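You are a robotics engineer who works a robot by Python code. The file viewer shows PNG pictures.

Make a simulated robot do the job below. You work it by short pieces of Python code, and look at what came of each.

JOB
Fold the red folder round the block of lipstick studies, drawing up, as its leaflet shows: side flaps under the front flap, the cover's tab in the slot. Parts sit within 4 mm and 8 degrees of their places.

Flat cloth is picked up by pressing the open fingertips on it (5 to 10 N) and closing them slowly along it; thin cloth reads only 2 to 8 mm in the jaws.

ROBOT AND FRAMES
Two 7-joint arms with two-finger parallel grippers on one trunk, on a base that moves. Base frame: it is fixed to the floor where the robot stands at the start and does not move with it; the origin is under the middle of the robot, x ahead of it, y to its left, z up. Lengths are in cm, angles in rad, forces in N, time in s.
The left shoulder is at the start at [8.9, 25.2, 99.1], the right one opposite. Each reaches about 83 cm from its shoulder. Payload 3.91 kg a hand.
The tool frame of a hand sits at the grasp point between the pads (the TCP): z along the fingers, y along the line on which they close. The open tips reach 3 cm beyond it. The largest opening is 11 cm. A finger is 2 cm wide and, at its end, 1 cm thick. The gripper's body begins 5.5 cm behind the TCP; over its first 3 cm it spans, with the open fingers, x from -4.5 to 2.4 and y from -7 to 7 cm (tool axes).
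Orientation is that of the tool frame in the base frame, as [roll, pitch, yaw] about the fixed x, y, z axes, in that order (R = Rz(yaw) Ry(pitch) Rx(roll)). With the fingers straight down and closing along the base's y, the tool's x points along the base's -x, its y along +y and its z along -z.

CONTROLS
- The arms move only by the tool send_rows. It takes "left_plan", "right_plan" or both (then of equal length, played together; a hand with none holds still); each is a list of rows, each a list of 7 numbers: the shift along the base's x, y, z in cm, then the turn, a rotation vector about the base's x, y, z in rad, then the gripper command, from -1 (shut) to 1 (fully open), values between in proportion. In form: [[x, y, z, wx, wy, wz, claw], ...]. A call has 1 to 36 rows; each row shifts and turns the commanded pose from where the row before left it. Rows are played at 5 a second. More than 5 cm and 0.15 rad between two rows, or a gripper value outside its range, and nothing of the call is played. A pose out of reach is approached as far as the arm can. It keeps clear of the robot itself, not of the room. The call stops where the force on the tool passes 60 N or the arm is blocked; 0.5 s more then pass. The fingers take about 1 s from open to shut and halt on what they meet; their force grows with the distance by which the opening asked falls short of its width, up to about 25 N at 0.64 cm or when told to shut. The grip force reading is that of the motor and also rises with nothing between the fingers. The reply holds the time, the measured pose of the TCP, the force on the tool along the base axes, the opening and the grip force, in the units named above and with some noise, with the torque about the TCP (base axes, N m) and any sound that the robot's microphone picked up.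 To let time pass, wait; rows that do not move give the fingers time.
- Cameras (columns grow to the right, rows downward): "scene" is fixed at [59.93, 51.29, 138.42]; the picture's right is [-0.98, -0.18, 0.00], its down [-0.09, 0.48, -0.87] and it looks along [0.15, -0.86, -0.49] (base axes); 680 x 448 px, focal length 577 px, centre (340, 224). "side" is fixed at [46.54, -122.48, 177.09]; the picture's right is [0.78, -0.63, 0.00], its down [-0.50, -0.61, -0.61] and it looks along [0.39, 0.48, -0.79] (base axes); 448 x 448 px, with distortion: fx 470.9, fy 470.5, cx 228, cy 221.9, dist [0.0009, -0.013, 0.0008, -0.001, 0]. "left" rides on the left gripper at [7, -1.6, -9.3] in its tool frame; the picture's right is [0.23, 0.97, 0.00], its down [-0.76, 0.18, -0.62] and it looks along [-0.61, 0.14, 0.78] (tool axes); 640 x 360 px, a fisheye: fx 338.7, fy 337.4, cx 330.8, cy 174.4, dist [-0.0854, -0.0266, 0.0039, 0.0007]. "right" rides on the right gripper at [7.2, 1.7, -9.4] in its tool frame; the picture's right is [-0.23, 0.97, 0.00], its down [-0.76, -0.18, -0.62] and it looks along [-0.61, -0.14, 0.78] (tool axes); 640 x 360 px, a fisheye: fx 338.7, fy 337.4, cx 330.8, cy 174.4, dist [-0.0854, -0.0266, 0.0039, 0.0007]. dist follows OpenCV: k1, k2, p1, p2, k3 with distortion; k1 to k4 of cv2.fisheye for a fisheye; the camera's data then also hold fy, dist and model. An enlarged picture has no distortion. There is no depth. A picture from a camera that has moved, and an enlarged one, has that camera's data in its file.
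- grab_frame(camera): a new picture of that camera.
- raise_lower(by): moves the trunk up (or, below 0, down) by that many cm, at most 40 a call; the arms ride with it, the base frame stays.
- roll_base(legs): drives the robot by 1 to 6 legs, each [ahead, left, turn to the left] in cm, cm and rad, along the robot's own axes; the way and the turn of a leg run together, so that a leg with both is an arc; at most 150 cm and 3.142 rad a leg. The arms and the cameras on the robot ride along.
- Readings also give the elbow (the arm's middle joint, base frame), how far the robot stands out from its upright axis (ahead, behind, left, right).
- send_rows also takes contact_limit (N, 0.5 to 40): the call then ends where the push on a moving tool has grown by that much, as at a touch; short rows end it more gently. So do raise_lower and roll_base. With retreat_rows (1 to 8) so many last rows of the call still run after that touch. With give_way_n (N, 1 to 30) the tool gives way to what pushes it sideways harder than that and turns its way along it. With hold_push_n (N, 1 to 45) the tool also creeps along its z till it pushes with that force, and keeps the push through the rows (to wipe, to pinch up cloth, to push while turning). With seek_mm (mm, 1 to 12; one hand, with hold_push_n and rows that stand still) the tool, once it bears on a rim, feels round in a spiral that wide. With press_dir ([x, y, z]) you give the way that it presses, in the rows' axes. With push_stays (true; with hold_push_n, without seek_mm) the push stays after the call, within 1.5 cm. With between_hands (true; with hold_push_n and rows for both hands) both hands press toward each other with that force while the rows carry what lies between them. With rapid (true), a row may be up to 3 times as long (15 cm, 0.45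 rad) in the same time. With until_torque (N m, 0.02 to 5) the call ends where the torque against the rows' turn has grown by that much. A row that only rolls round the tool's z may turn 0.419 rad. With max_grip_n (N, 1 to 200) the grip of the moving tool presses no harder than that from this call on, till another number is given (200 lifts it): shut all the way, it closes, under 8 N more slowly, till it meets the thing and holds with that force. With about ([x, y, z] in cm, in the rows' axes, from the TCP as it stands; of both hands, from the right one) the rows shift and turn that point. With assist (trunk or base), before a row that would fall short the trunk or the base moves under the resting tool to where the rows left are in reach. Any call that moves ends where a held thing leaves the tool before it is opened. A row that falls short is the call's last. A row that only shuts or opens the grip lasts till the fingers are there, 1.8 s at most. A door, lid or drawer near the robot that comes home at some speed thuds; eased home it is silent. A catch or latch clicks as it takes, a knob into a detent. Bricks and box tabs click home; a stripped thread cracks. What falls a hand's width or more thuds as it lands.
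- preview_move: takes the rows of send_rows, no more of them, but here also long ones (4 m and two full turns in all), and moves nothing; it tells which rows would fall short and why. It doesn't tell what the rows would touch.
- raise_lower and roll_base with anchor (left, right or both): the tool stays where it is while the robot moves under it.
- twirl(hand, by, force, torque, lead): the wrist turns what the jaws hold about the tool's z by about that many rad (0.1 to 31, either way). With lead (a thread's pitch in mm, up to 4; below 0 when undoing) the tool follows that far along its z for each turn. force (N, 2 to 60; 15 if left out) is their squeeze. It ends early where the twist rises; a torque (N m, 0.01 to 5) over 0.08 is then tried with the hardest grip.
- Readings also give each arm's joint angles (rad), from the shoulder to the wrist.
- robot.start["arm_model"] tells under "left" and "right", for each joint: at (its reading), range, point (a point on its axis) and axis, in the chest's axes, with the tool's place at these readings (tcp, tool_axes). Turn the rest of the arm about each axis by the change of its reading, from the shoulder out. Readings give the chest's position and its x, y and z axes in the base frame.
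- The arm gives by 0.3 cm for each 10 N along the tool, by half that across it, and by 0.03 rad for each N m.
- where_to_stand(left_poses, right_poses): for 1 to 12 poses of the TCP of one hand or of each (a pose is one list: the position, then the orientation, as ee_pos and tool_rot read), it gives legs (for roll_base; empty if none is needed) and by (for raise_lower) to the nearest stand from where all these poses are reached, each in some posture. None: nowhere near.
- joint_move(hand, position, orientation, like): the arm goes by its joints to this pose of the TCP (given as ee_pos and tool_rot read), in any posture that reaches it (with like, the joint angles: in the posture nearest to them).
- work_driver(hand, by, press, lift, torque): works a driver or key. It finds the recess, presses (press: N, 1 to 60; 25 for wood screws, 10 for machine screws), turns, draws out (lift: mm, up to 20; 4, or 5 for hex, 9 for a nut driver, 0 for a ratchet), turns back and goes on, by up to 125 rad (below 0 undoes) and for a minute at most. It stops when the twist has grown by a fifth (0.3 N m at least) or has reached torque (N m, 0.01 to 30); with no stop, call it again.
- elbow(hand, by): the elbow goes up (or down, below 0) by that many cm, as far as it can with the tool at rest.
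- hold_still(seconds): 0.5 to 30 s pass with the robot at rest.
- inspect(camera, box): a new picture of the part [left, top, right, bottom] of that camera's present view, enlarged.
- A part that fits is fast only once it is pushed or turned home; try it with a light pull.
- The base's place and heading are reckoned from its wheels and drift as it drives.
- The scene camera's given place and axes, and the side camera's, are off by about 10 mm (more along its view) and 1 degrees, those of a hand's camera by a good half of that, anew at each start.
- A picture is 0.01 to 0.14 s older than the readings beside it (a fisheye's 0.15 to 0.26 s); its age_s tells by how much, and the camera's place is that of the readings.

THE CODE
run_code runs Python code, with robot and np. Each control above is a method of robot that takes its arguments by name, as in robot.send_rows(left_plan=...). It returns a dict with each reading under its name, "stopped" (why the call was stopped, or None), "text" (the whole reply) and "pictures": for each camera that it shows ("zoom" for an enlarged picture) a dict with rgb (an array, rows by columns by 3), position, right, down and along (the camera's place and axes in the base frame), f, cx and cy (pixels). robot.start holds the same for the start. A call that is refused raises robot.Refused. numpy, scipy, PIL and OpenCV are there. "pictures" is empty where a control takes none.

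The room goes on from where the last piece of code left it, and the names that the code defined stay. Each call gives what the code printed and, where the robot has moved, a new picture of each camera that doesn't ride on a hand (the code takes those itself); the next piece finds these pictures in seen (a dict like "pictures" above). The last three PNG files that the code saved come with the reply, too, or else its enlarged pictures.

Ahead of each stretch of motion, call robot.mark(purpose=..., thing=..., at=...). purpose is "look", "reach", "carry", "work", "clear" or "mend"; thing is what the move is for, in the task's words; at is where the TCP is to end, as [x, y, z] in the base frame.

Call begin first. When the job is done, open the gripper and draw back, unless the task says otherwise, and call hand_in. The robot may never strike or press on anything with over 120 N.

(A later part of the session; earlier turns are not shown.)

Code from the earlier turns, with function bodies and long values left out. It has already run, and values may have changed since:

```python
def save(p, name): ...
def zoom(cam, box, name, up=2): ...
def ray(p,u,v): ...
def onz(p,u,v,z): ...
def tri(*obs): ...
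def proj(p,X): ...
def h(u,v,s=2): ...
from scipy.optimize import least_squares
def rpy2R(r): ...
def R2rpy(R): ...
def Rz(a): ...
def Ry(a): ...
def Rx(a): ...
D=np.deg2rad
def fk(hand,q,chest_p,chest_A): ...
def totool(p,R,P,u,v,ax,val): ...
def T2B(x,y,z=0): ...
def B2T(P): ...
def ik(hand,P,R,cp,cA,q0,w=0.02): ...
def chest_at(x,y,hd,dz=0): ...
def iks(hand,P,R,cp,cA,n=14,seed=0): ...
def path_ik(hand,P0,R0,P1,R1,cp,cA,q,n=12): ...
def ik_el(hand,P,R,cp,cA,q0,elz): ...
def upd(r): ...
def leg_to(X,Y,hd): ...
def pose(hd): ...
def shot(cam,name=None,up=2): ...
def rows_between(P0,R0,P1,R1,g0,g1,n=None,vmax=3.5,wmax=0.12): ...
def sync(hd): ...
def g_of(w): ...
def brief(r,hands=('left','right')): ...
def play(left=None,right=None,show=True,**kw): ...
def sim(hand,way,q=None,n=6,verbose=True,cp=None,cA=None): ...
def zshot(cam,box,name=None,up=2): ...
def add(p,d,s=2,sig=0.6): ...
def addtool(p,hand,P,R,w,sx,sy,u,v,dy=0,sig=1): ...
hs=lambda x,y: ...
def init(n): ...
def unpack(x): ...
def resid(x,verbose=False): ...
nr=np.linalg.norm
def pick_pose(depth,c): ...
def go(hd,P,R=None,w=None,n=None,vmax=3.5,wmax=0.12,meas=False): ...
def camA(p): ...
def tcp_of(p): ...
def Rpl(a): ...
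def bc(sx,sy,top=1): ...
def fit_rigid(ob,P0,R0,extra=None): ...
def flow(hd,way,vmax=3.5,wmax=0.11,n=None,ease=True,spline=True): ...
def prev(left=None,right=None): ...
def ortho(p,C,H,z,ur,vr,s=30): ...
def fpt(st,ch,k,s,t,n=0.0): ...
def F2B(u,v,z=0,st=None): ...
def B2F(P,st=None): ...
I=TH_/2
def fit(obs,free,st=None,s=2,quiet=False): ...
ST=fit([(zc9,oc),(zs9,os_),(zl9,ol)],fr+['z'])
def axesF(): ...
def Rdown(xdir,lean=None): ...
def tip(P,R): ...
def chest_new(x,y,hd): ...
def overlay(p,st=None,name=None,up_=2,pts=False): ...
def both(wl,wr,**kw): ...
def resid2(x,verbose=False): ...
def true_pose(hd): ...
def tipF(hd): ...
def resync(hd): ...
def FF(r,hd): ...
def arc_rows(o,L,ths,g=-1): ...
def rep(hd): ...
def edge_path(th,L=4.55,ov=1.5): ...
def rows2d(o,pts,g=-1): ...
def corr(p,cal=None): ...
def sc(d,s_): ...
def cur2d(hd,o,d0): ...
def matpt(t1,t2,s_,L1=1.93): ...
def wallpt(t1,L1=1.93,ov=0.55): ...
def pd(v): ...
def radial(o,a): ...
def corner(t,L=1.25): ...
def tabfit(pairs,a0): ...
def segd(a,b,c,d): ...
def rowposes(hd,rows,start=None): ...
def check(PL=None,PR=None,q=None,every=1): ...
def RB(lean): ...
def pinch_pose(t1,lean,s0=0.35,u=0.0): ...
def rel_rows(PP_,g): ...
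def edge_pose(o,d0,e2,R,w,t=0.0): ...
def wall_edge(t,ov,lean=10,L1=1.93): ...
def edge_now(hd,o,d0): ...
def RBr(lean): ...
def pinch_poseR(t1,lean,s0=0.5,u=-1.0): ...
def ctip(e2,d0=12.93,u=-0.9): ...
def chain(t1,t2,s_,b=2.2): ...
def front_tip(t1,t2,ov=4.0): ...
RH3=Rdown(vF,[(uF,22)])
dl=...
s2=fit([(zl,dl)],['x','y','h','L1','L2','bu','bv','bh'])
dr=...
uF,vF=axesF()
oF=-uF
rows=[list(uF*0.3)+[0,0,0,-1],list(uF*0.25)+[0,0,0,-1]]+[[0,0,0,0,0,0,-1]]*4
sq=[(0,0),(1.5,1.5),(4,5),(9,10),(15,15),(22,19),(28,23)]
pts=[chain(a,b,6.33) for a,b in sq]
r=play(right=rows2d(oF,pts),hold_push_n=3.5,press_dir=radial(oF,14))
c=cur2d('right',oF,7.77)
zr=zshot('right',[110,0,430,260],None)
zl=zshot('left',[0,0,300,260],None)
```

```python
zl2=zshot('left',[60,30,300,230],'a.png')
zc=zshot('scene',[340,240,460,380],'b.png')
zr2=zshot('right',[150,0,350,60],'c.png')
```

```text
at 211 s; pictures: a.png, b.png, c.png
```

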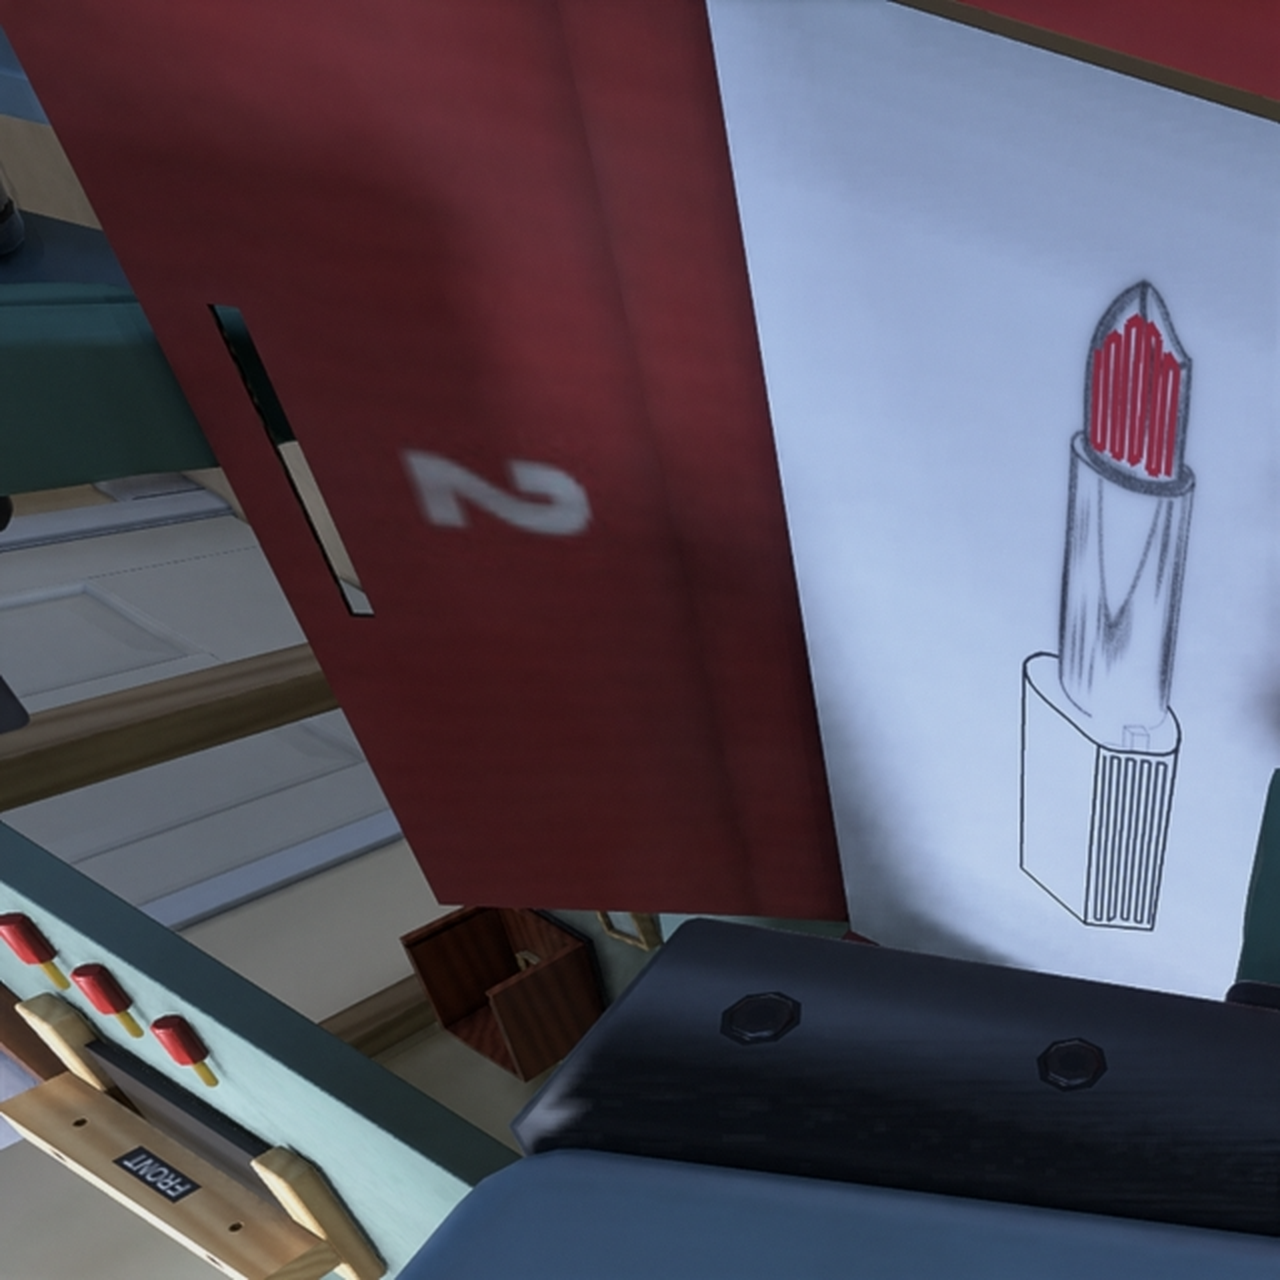

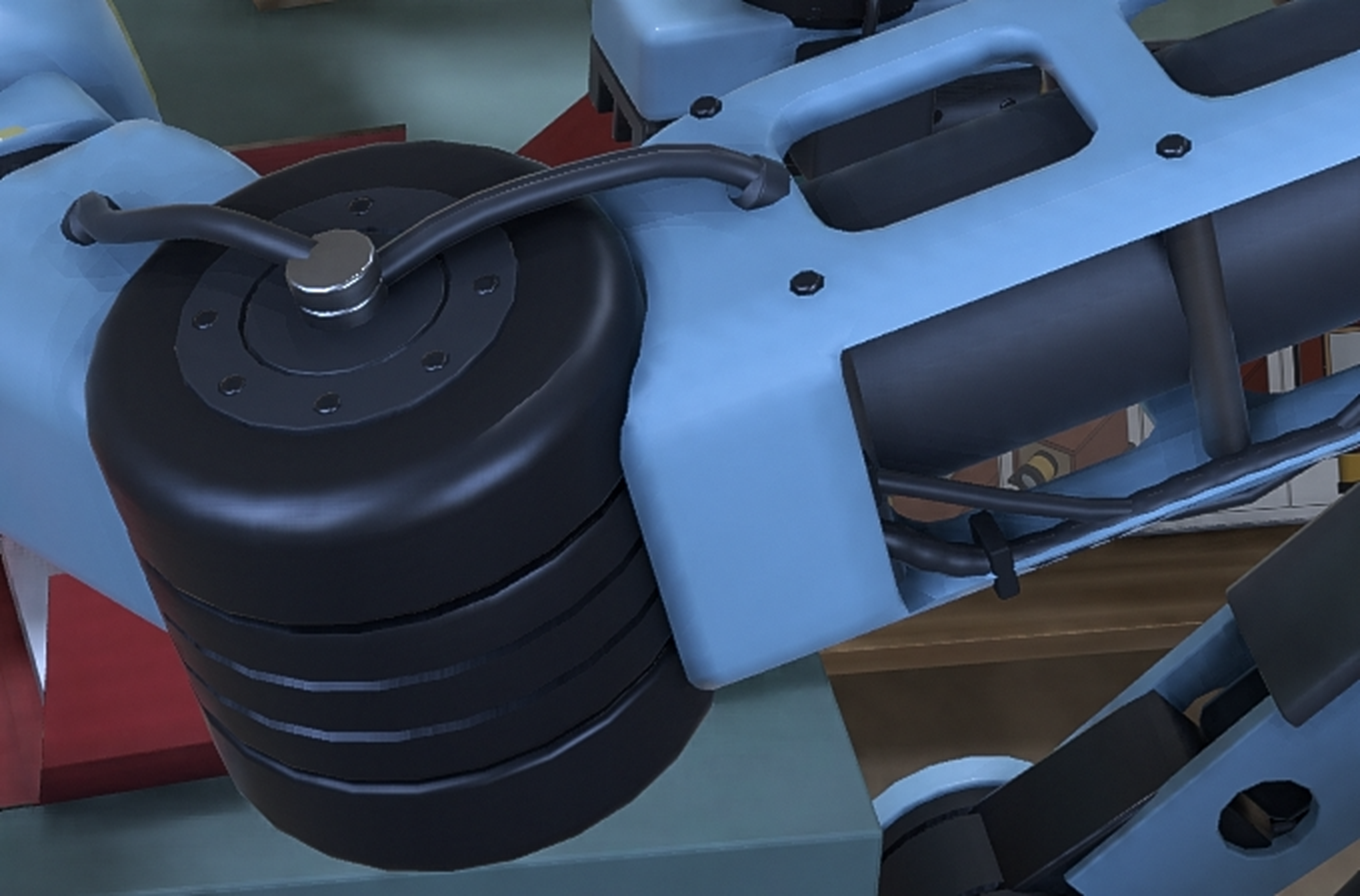

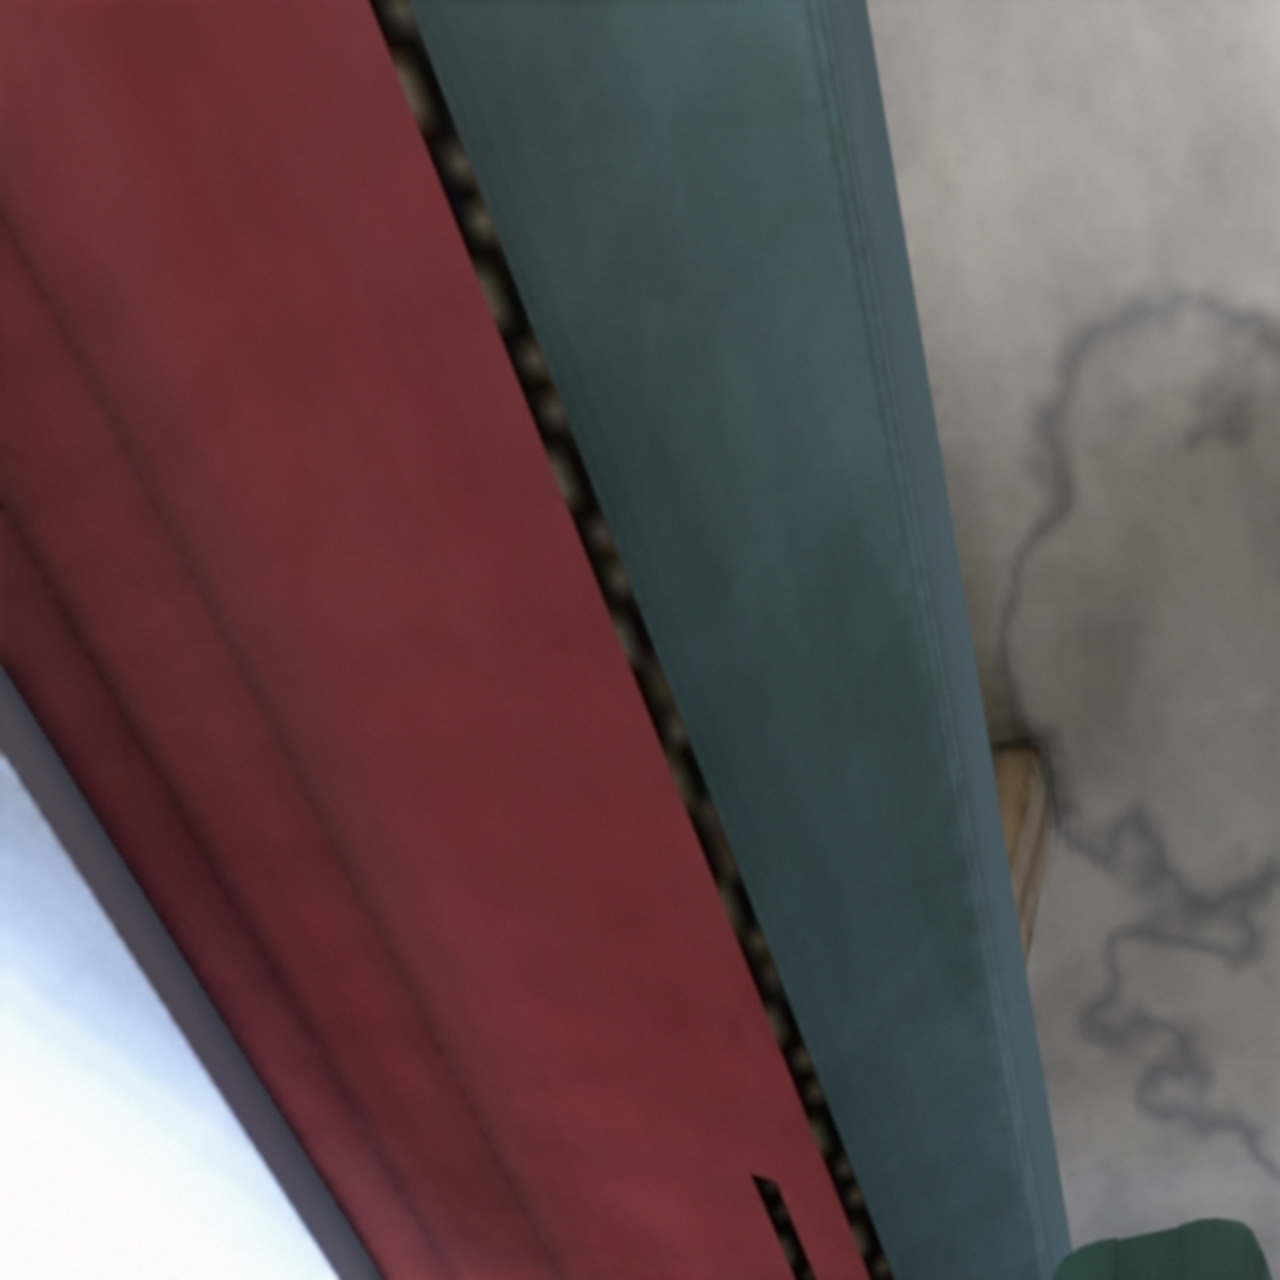

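```python
def lfit(obs,free,st=None,s=2,per=(),quiet=False):
    """obs: [(pic,{pt:(u,v)},[(ptA,ptB,[(u,v),..])])]; per: names that each picture may vary on its own (weak prior)"""
    st=dict(st or ST); cs=[corr(o[0]) for o in obs]; n=len(free); sig={'x':.12,'y':.12,'z':.1,'h':D(.3)}
    x0=np.r_[[st[k] for k in free],np.zeros(len(per)*len(obs))]
    def f(x):
        out=[]
        for j,(o,c) in enumerate(zip(obs,cs)):
            t=dict(st); t.update(zip(free,x[:n]))
            for i,k in enumerate(per): dlt=x[n+j*len(per)+i]; t[k]=t[k]+dlt; out.append([dlt/sig[k]])
            for k,uv in o[1].items(): out.append(proj(c,fpt(t,*k))[0]-h(*uv,s))
            for A,B,uvs in (o[2] if len(o)>2 else []):
                nv=np.cross(fpt(t,*A)-c['position'],fpt(t,*B)-c['position']); nv/=nr(nv)
                out.append([nv@ray(c,*h(*uv,s))[1]*c['f'] for uv in uvs])
        return np.concatenate(out)
    r_=least_squares(f,x0,loss='soft_l1',x_scale=[0.01 if k=='h' else (0.1 if k in('x','y','z','bu','bv') else 1) for k in free]+[sig[k] for _ in obs for k in per]); st.update(zip(free,r_.x[:n]))
    sd=np.sqrt(np.diag(np.linalg.pinv(r_.jac.T@r_.jac)))[:n]
    if not quiet: print('rms %.2f max %.1f'%(np.sqrt(np.mean(r_.fun**2)),np.abs(r_.fun).max()),{k:'%.2f±%.2f'%((np.rad2deg(st[k]),np.rad2deg(e)) if k=='h' else (st[k],e)) for k,e in zip(free,sd)})
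    return st
def FL(ch,k,s_,n): return (ch,k,s_,-5,n),(ch,k,s_,5,n)
oL=(zl2,{('F',2,6.33,-9.97,I):(440,905),('F',2,5.55,2.62,I):(207,303),('F',2,5.19,2.62,I):(239,307),('F',2,5.19,-2.62,I):(375,616),('F',2,5.55,-2.62,I):(350,617),('F',2,0,-11,I):(752,915),('K',0,-1,-1,1):(849,931)},[(*FL('F',2,6.33,I),[(0,27),(218,467)]),(*FL('F',2,0,I),[(556,0),(640,400)]),(('K',0,-1,-1,1),('K',0,-1,1,1),[(707,0),(780,470)])])
oRr=(zr2,{('F',2,5.19,-2.62,I):(751,1174),('F',2,5.55,-2.62,I):(776,1183)},[(*FL('F',2,6.33,I),[(370,0),(868,1278)]),(*FL('F',2,0,I),[(0,210),(330,830),(553,1278)]),(*FL('F',1,0,I),[(0,505),(250,925),(440,1270)]),(('K',0,-1,-1,1),('K',0,-1,1,1),[(0,755),(340,1278)])])
s0=dict(ST,F1=35,F2=10,bu=-0.1,bh=0.5)
lfit([oL],['F1','F2'],s0,per=('x','y','z','h')); lfit([oRr],['F1','F2'],s0,per=('x','y','z','h')); s2=lfit([oL,oRr],['F1','F2'],s0,per=('x','y','z','h'))
print(chain(s2['F1'],s2['F2'],6.33),cur2d('right',oF,7.77))
```

```text
rms 1.32 max 4.7 {'F1': '31.54±3.33', 'F2': '10.70±4.57'}
rms 1.65 max 4.9 {'F1': '32.01±0.84', 'F2': '12.68±0.94'}
rms 1.62 max 5.1 {'F1': '31.52±0.82', 'F2': '12.92±0.93'}
[6.46 5.51] [6.72 2.1 ]
at 211 s; pictures: none, as the robot has not moved
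```

```python
ST.update(F1=32,F2=13,bu=-0.1,bh=0.5)
sq=[(32,13),(33,22),(34,33),(35,45),(36,54),(38,62),(40,70),(41,76)]
pts=[front_tip(a,b,3.5) for a,b in sq]; print(np.array(pts))
r=play(right=rows2d(oF,pts),contact_limit=8)
rep('right'); print(cur2d('right',oF,7.77))
zr=zshot('right',[110,0,430,260],'a.png')
zl=zshot('left',[90,0,390,260],'b.png')
```

```text
[[7.91 2.07]
 [7.05 2.83]
 [5.88 3.52]
 [4.49 3.98]
 [3.37 4.12]
 [2.44 4.12]
 [1.81 4.11]
 [1.46 4.01]]
t 214.0 stopped=None
 right P[ 66.58 -31.04  81.22] T[ 5.11 55.7  81.22] rpy[3.132, -0.007, -1.154] F[-2.5, -1.9, 0.5] tq[-0.02, 0.02, -0.03] w0.03 gf18.9
    q[ 1.91  0.26 -1.64  2.25  1.34 -1.61  0.34] elbowT[16.4  26.65 99.49] 
right joints allow a turn about the tool's z of: [2.793, -3.316] chest [43.75, -37.02, 108.1]
right F [-1.39  0.06  0.3 ] tq [ 0.01 -0.02  0.01] tip [-9.09  0.93  4.02] rep [-9.02  0.94  4.16] | other F [-2.54  4.7  22.7 ]
[0.28 4.09]
at 215 s; pictures: scene, side, a.png, b.png
```

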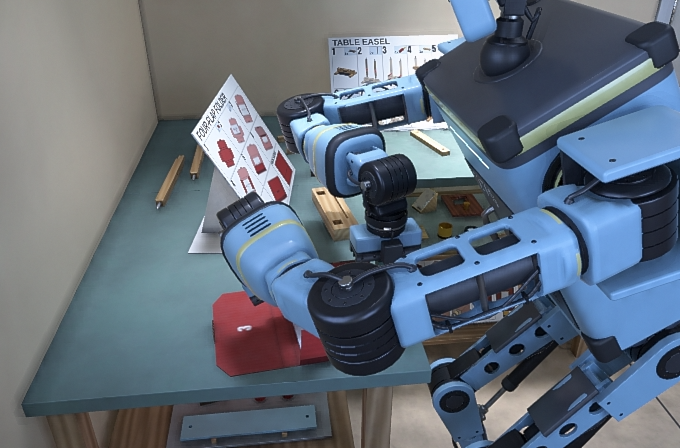

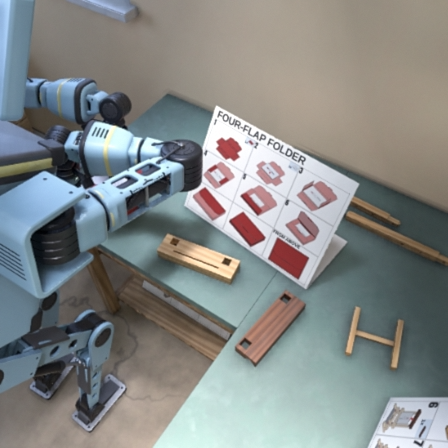

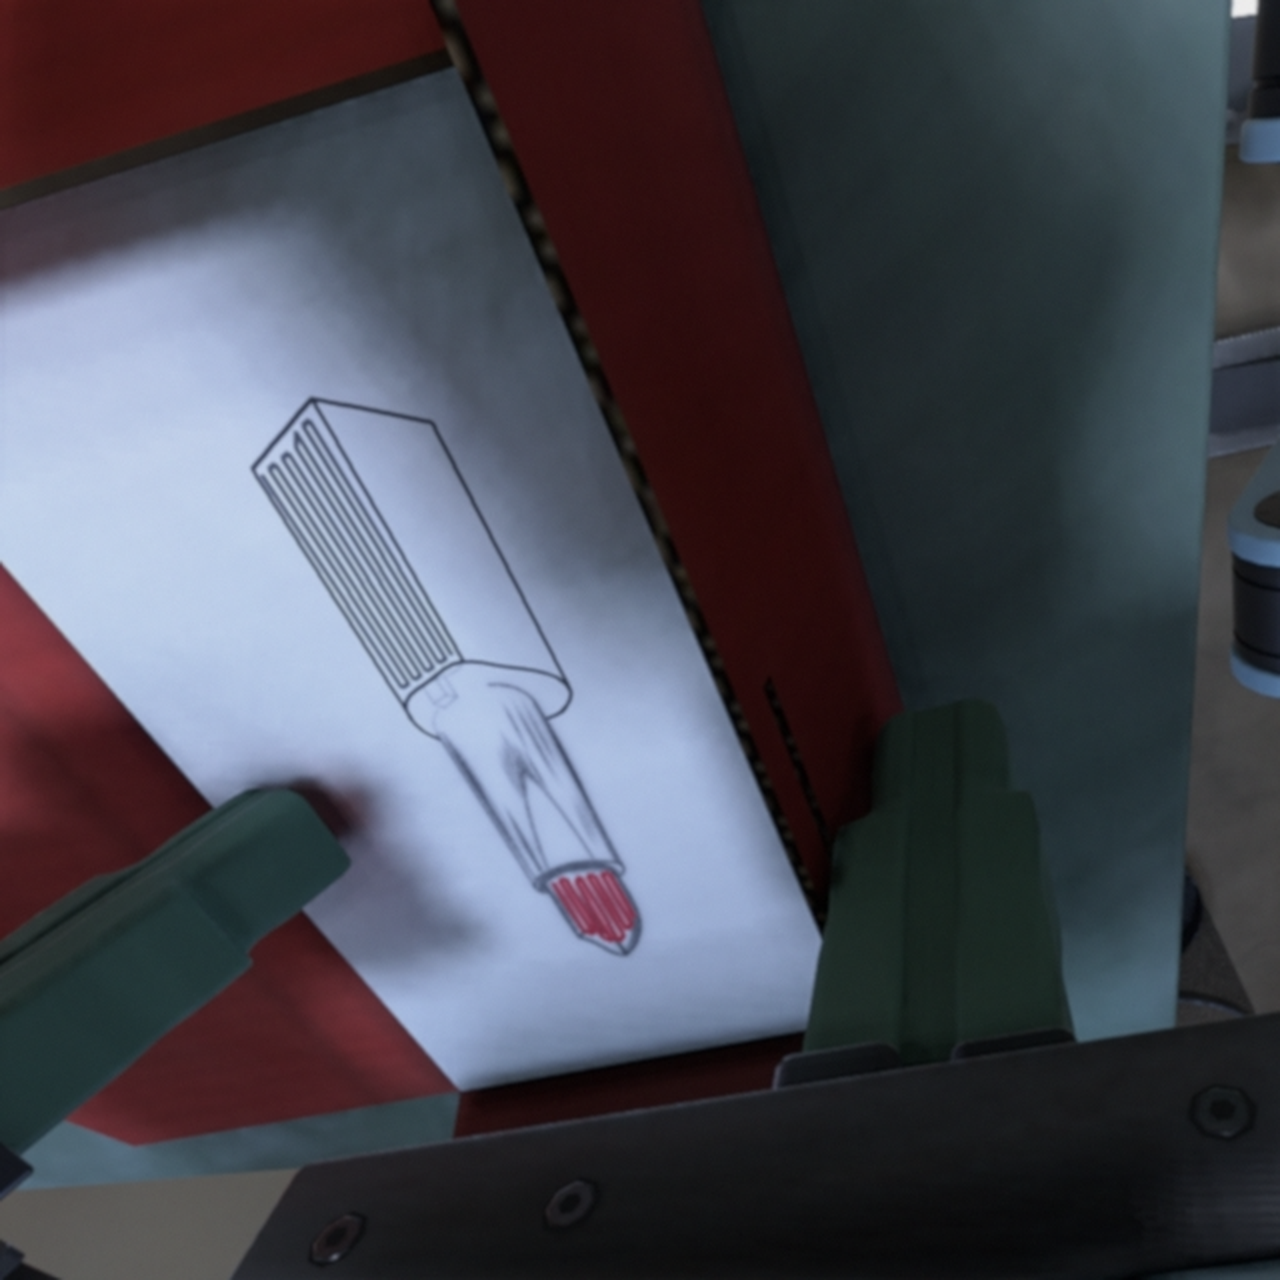

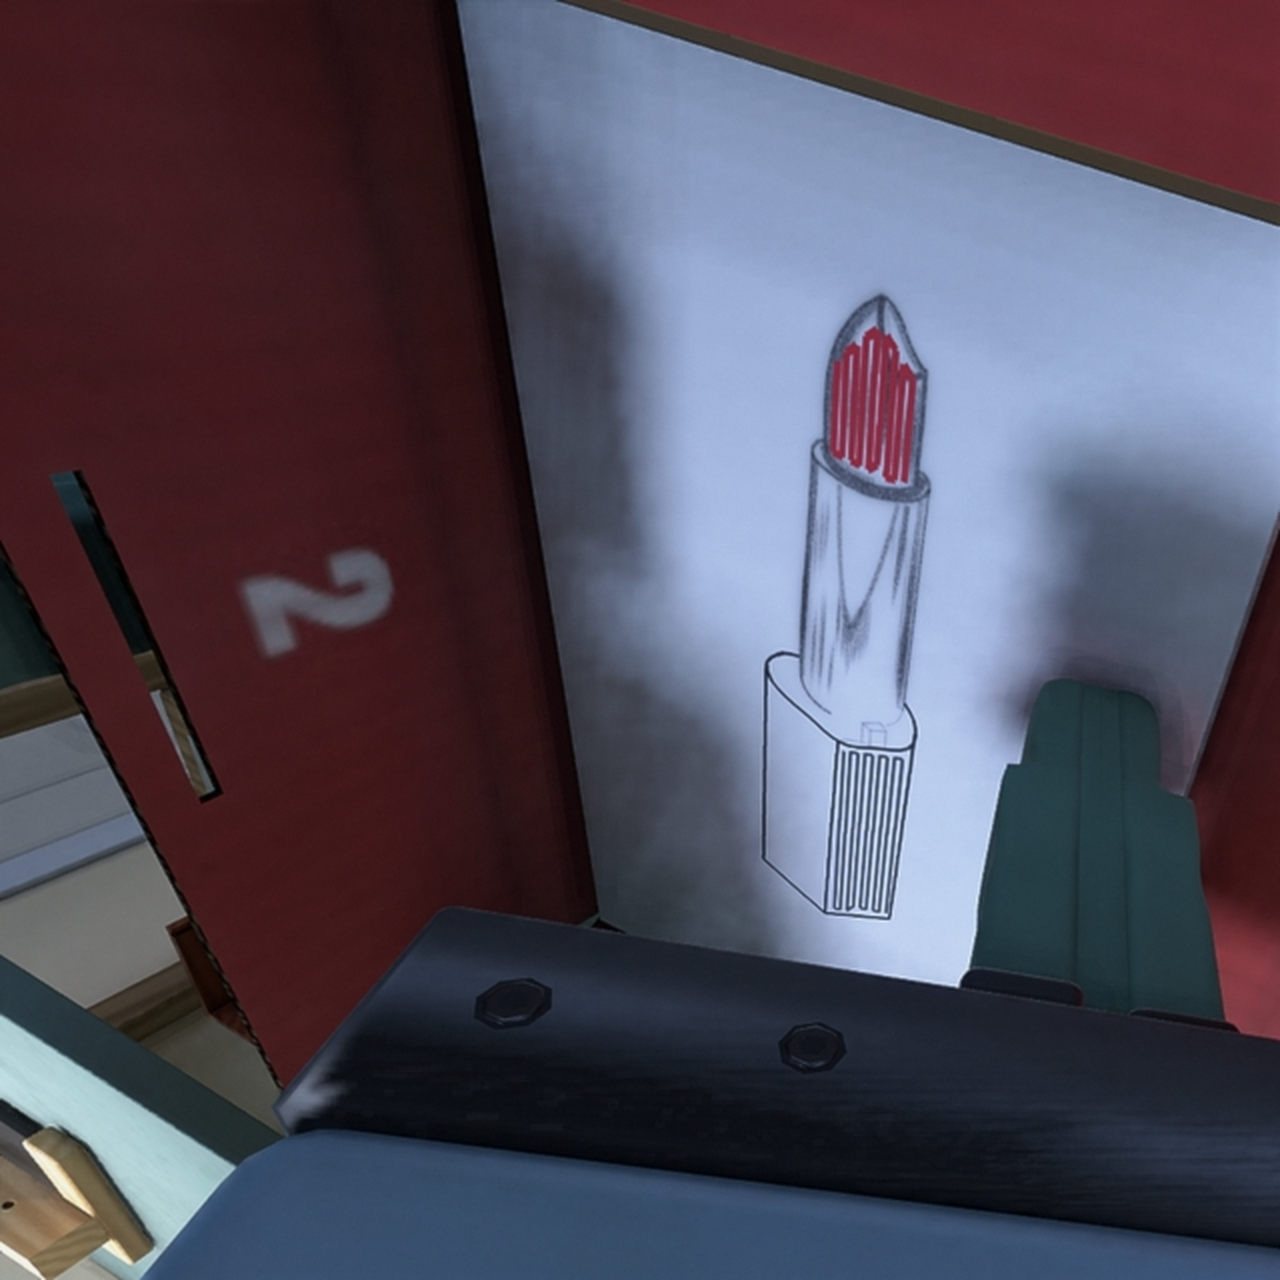

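```python
BK=(('K',0,-1,-1,1),('K',0,-1,1,1))
oL=(zl,{('F',2,5.55,2.62,I):(50,474),('F',2,5.19,2.62,I):(79,471),('F',2,5.19,-2.62,I):(221,793),('F',2,5.55,-2.62,I):(201,801),('K',0,-1,-1,1):(599,915)},[(*FL('F',2,6.33,I),[(0,540),(284,1088)]),(*BK,[(457,0),(540,530)])])
oRr=(zr,{('F',2,5.55,-2.62,-I):(764,679)},[(*FL('F',2,6.33,I),[(429,0),(820,933)]),(*FL('F',2,6.33,-I),[(456,0),(800,850)]),(*FL('F',2,0,-I),[(700,0),(902,700)]),(('K',0,1,-1,1),('K',0,1,1,1),[(0,562),(460,1090)])])
s0=dict(ST,F1=55,F2=55)
s2=lfit([oL,oRr],['F1','F2'],s0,per=('x','y','z','h'))
c=cur2d('right',oF,7.77); h2=2.2*np.array([np.cos(D(s2['F1'])),np.sin(D(s2['F1']))]); print(c,'s',nr(c-h2),'ang',np.rad2deg(np.arctan2(*(c-h2)[::-1])))
for ch in'LR': print(B2F(fpt(ST,ch,2,4.55,-6.85,-I)))
```

```text
rms 0.68 max 1.9 {'F1': '79.56±1.93', 'F2': '16.72±2.13'}
[0.28 4.09] s 1.9311222782222375 ang 93.45411464148351
[-6.85  8.9   5.29]
[-6.85 -8.84  5.29]
at 215 s; pictures: none, as the robot has not moved
```

```python
ST.update(F1=80,F2=17)
c0=cur2d('right',oF,7.77)
pts=[c0,np.array([0.15,5.1]),np.array([-0.1,6.2]),np.array([-0.6,6.8]),np.array([-1.25,6.6]),np.array([-1.55,6.2]),np.array([-1.75,5.75]),np.array([-2.1,5.25])]
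r=play(right=rows2d(oF,pts),contact_limit=7)
rep('right'); print(cur2d('right',oF,7.77))
zr=zshot('right',[110,0,430,260],'a.png')
zl=zshot('left',[90,0,390,260],'b.png')
```

```text
t 216.8 stopped=stopped in row 6 (right hand): the force on the tool changed by as much as was asked; the commanded pose now lies on the row's line, as far along as the tool got
 right P[ 67.87 -30.52  83.81] T[ 6.49 55.82 83.81] rpy[3.128, -0.009, -1.151] F[-3.2, -2.1, 0.7] tq[-0.09, 0.1, 0.02] w0.03 gf18.5
    q[ 1.95  0.27 -1.57  2.23  1.42 -1.64  0.3 ] elbowT[ 16.45  26.53 101.45] 
right joints allow a turn about the tool's z of: [2.793, -3.316]
stopped in row 6 (right hand): the force on the tool changed by as much as was asked; the commanded pose now lies on the row's line, as far along as the tool got chest [43.74, -37.03, 108.09]
right F [-4.43  0.83 -0.9 ] tq [-0.03  0.14 -0.02] tip [-7.62  0.86  6.88] rep [-7.59  0.89  6.79] | other F [-1.99  4.46 21.4 ]
[-1.16  6.84]
at 217 s; pictures: scene, side, a.png, b.png
```

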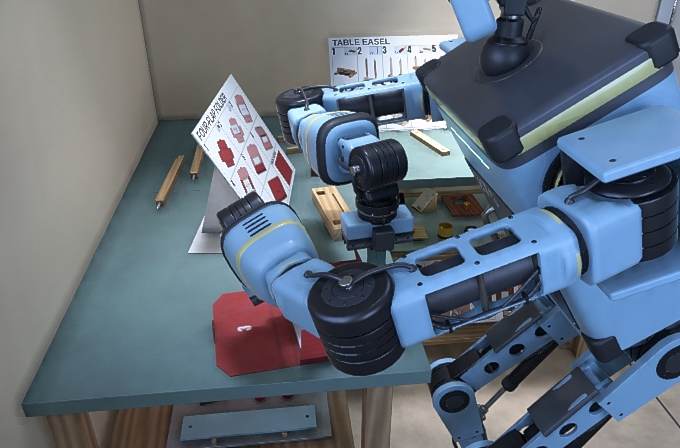

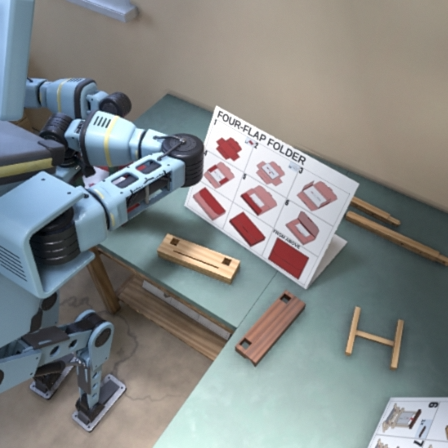

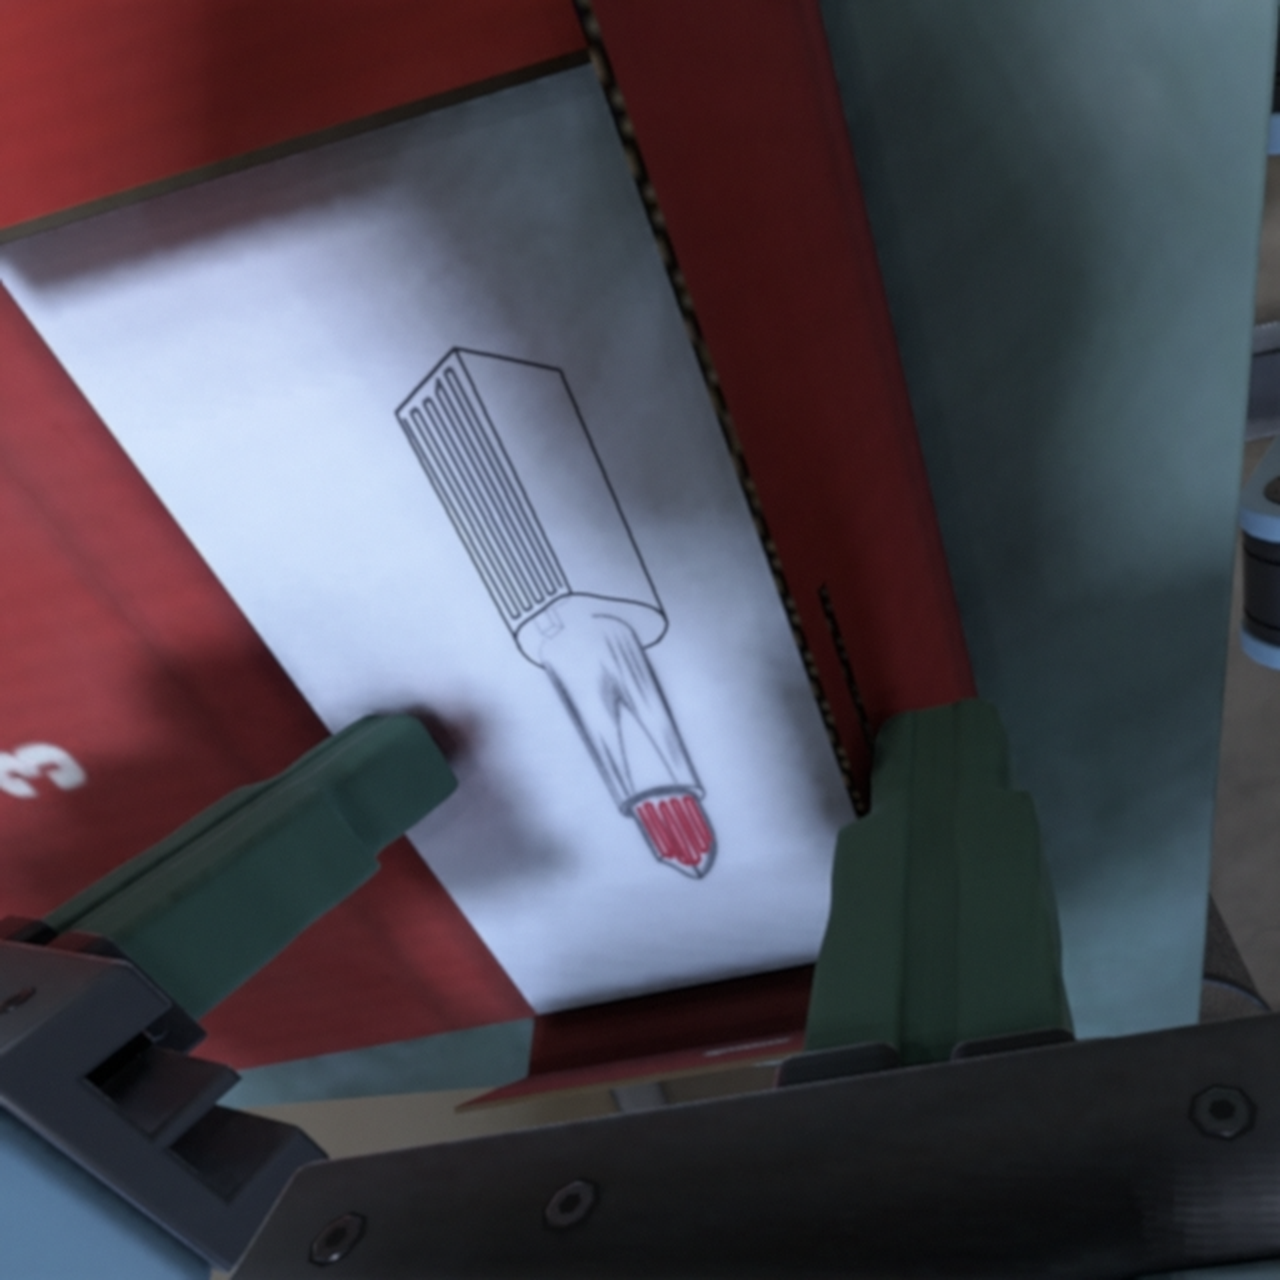

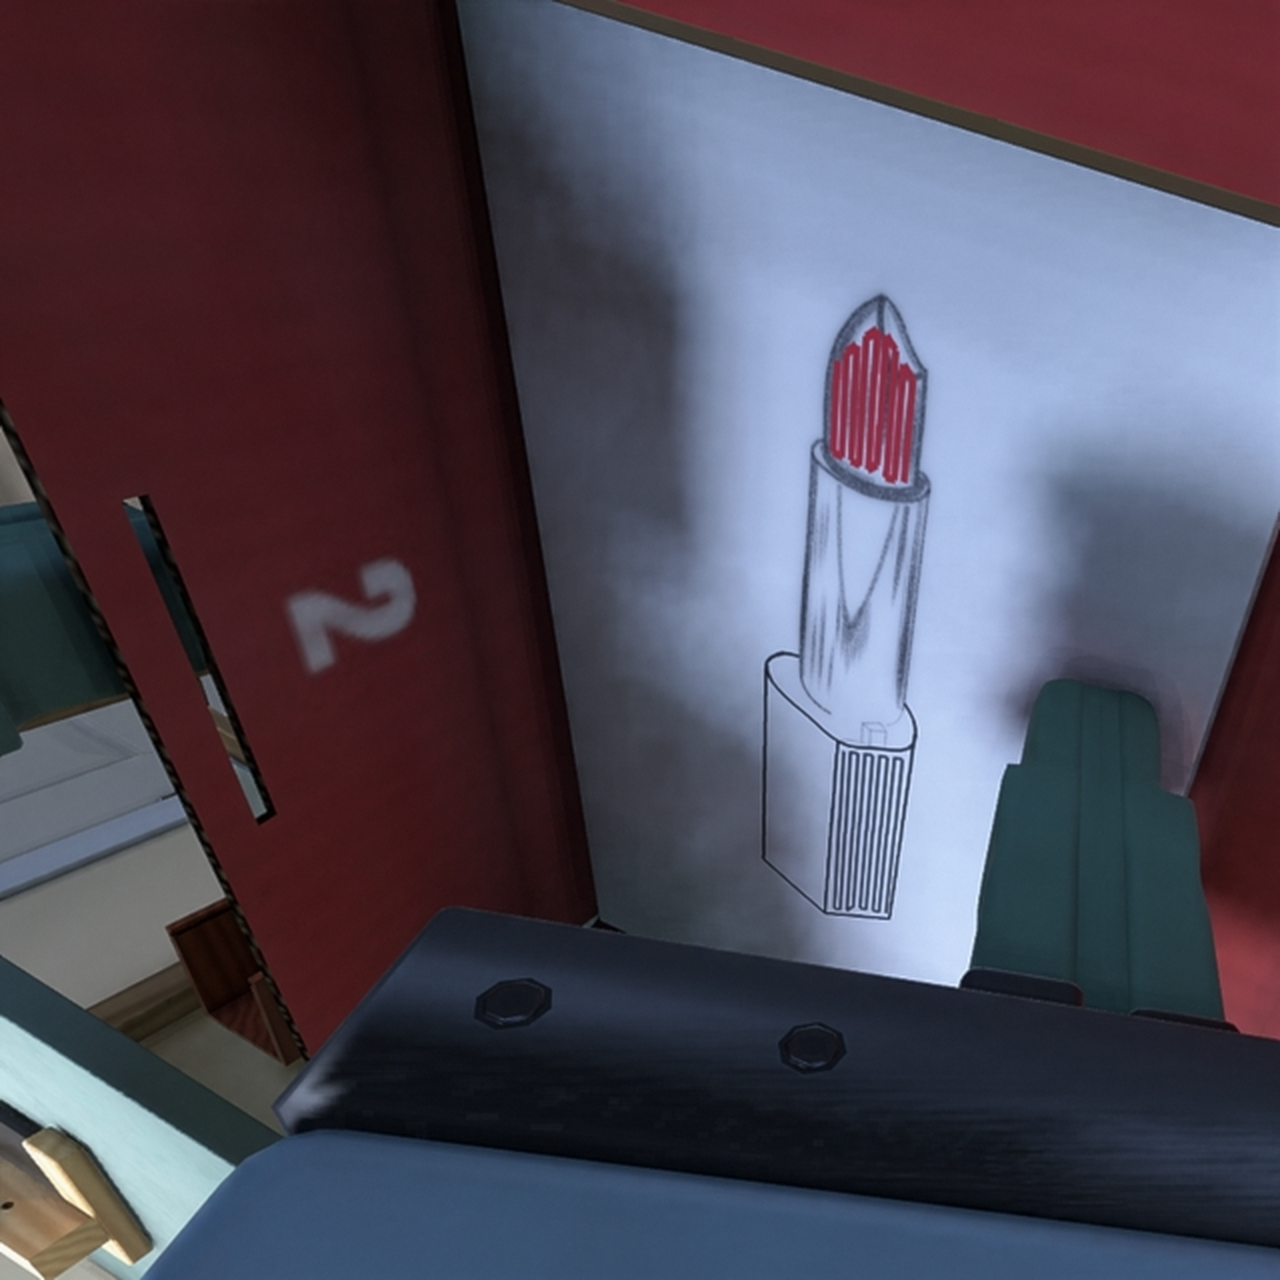

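```python
oL=(zl,{('F',2,5.55,2.62,I):(122,498),('F',2,5.19,2.62,I):(149,494),('F',2,5.19,-2.62,I):(275,814),('F',2,5.55,-2.62,I):(257,824),('K',0,-1,-1,1):(599,915)},[(*FL('F',2,6.33,I),[(0,395),(310,1056)]),(*BK,[(457,0),(540,530)])])
oRr=(zr,{('F',2,5.55,-2.62,-I):(818,587),('K',0,1,1,1):(536,1013)},[(*FL('F',2,6.33,I),[(573,0),(858,815)]),(*FL('F',2,6.33,-I),[(596,0),(869,805)]),(*FL('F',2,0,-I),[(819,0),(977,697)]),(('K',0,1,-1,1),('K',0,1,1,1),[(0,258),(330,735)])])
s2=lfit([oL,oRr],['F1','F2'],dict(ST,F1=85,F2=20),per=('x','y','z','h'))
c=cur2d('right',oF,7.77); h2=2.2*np.array([np.cos(D(s2['F1'])),np.sin(D(s2['F1']))]); print(c,'s',nr(c-h2),'ang',np.rad2deg(np.arctan2(*(c-h2)[::-1])))
zl3=zshot('left',[0,0,300,260],None); overlay(zl3,s2,'a.png');
```

```text
rms 0.90 max 2.5 {'F1': '85.65±1.91', 'F2': '19.47±2.24'}
[-1.16  6.84] s 4.828533114591193 ang 105.9712532174437
at 217 s; pictures: a.png
```

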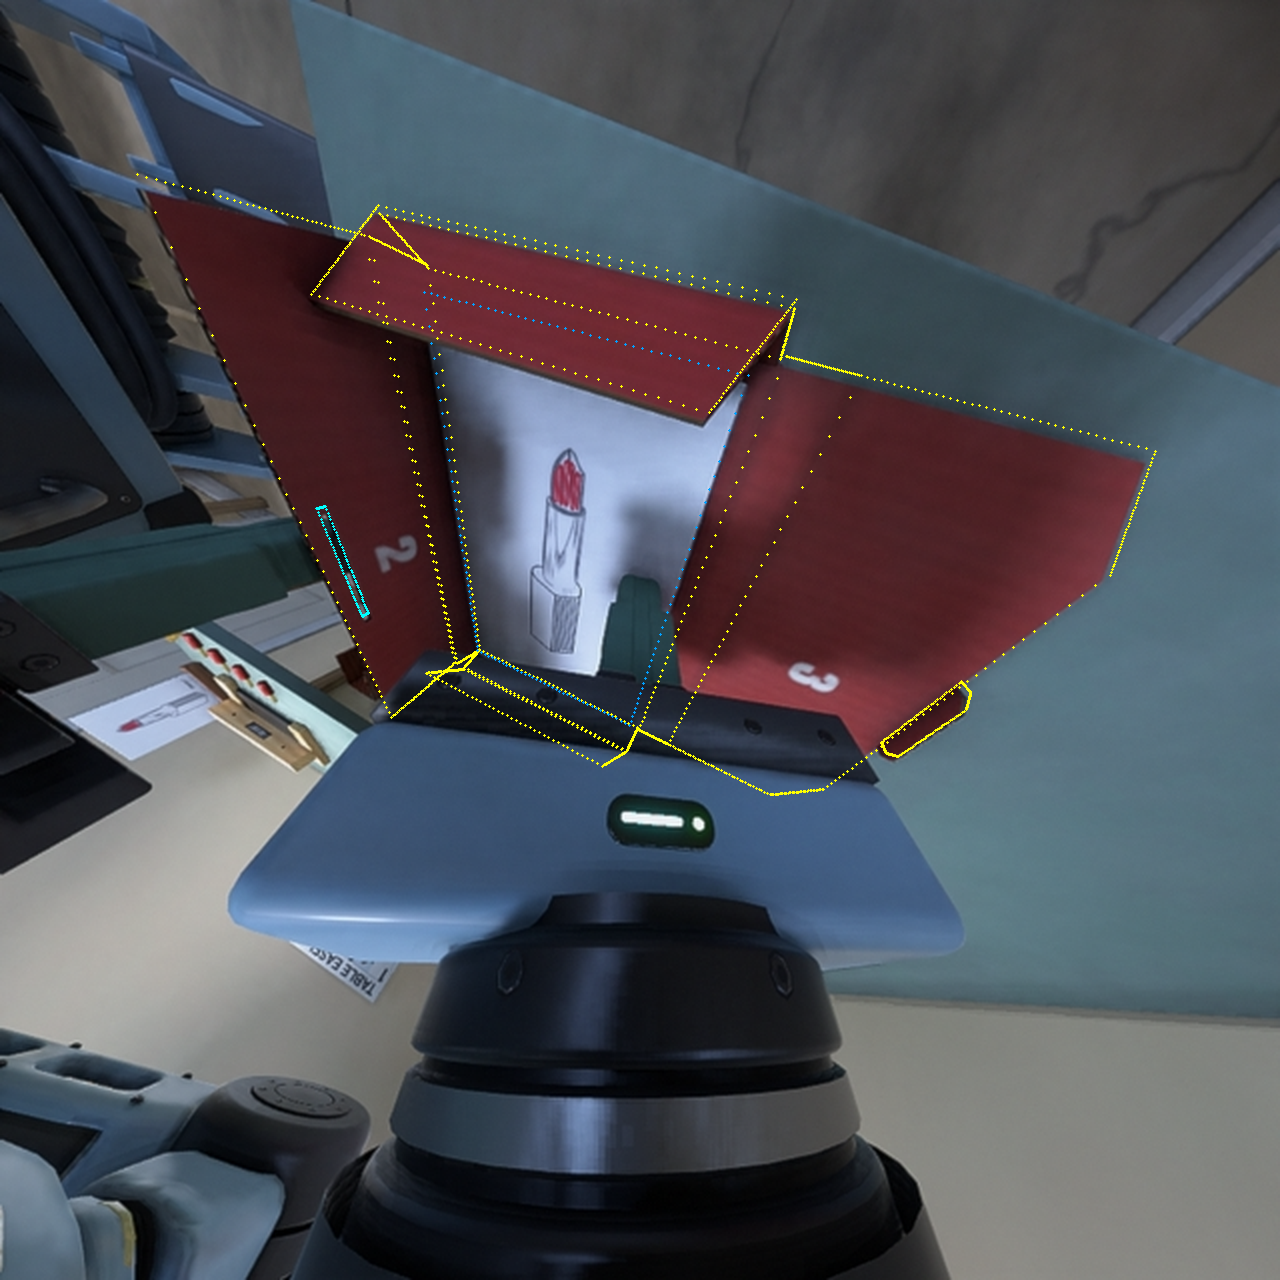

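```python
ST.update(F1=86,F2=19)
robot.mark(purpose='mend',thing='front flap of the folder',at=pd(F2B(-6.3,0.9,9.7)))
c0=cur2d('right',oF,7.77)
pts=[c0,c0+np.array([0.12,0.35]),c0+np.array([0.02,0.8]),c0+np.array([-0.12,1.1])]
r=play(right=rows2d(oF,pts),show=False); print(FF(r,'right'),cur2d('right',oF,7.77))
zr0=zshot('right',[270,60,410,200],'c.png')
pts=[np.zeros(2),np.array([-0.22,-0.1]),np.array([-0.42,-0.27]),np.array([-0.58,-0.48]),np.array([-0.72,-0.72]),np.array([-0.9,-1.0]),np.array([-1.15,-1.35])]
r=play(right=rows2d(oF,pts),contact_limit=7.5)
rep('right'); print(cur2d('right',oF,7.77))
zr=zshot('right',[110,0,430,260],'a.png')
zl=zshot('left',[90,0,390,260],'b.png')
```

```text
[-2.33 -0.84 -2.1 ] [-1.45  7.85]
t 219.6 stopped=stopped in row 4 (right hand): the force on the tool changed by as much as was asked; the commanded pose now lies on the row's line, as far along as the tool got
 right P[ 68.28 -30.32  84.85] T[ 6.94 55.9  84.85] rpy[3.121, -0.005, -1.151] F[-4.5, -2.0, -1.0] tq[-0.07, 0.15, -0.02] w0.03 gf19.0
    q[ 1.96  0.27 -1.54  2.22  1.46 -1.65  0.28] elbowT[ 17.    26.81 101.61] 
right joints allow a turn about the tool's z of: [2.793, -3.316]
stopped in row 4 (right hand): the force on the tool changed by as much as was asked; the commanded pose now lies on the row's line, as far along as the tool got chest [43.74, -37.03, 108.09]
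right F [-5.56  0.99  0.2 ] tq [ 0.    0.21 -0.01] tip [-7.2   0.96  7.93] rep [-7.22  0.92  7.89] | other F [-1.36  5.17 22.9 ]
[-1.56  7.91]
at 220 s; pictures: scene, side, c.png, a.png, b.png
```

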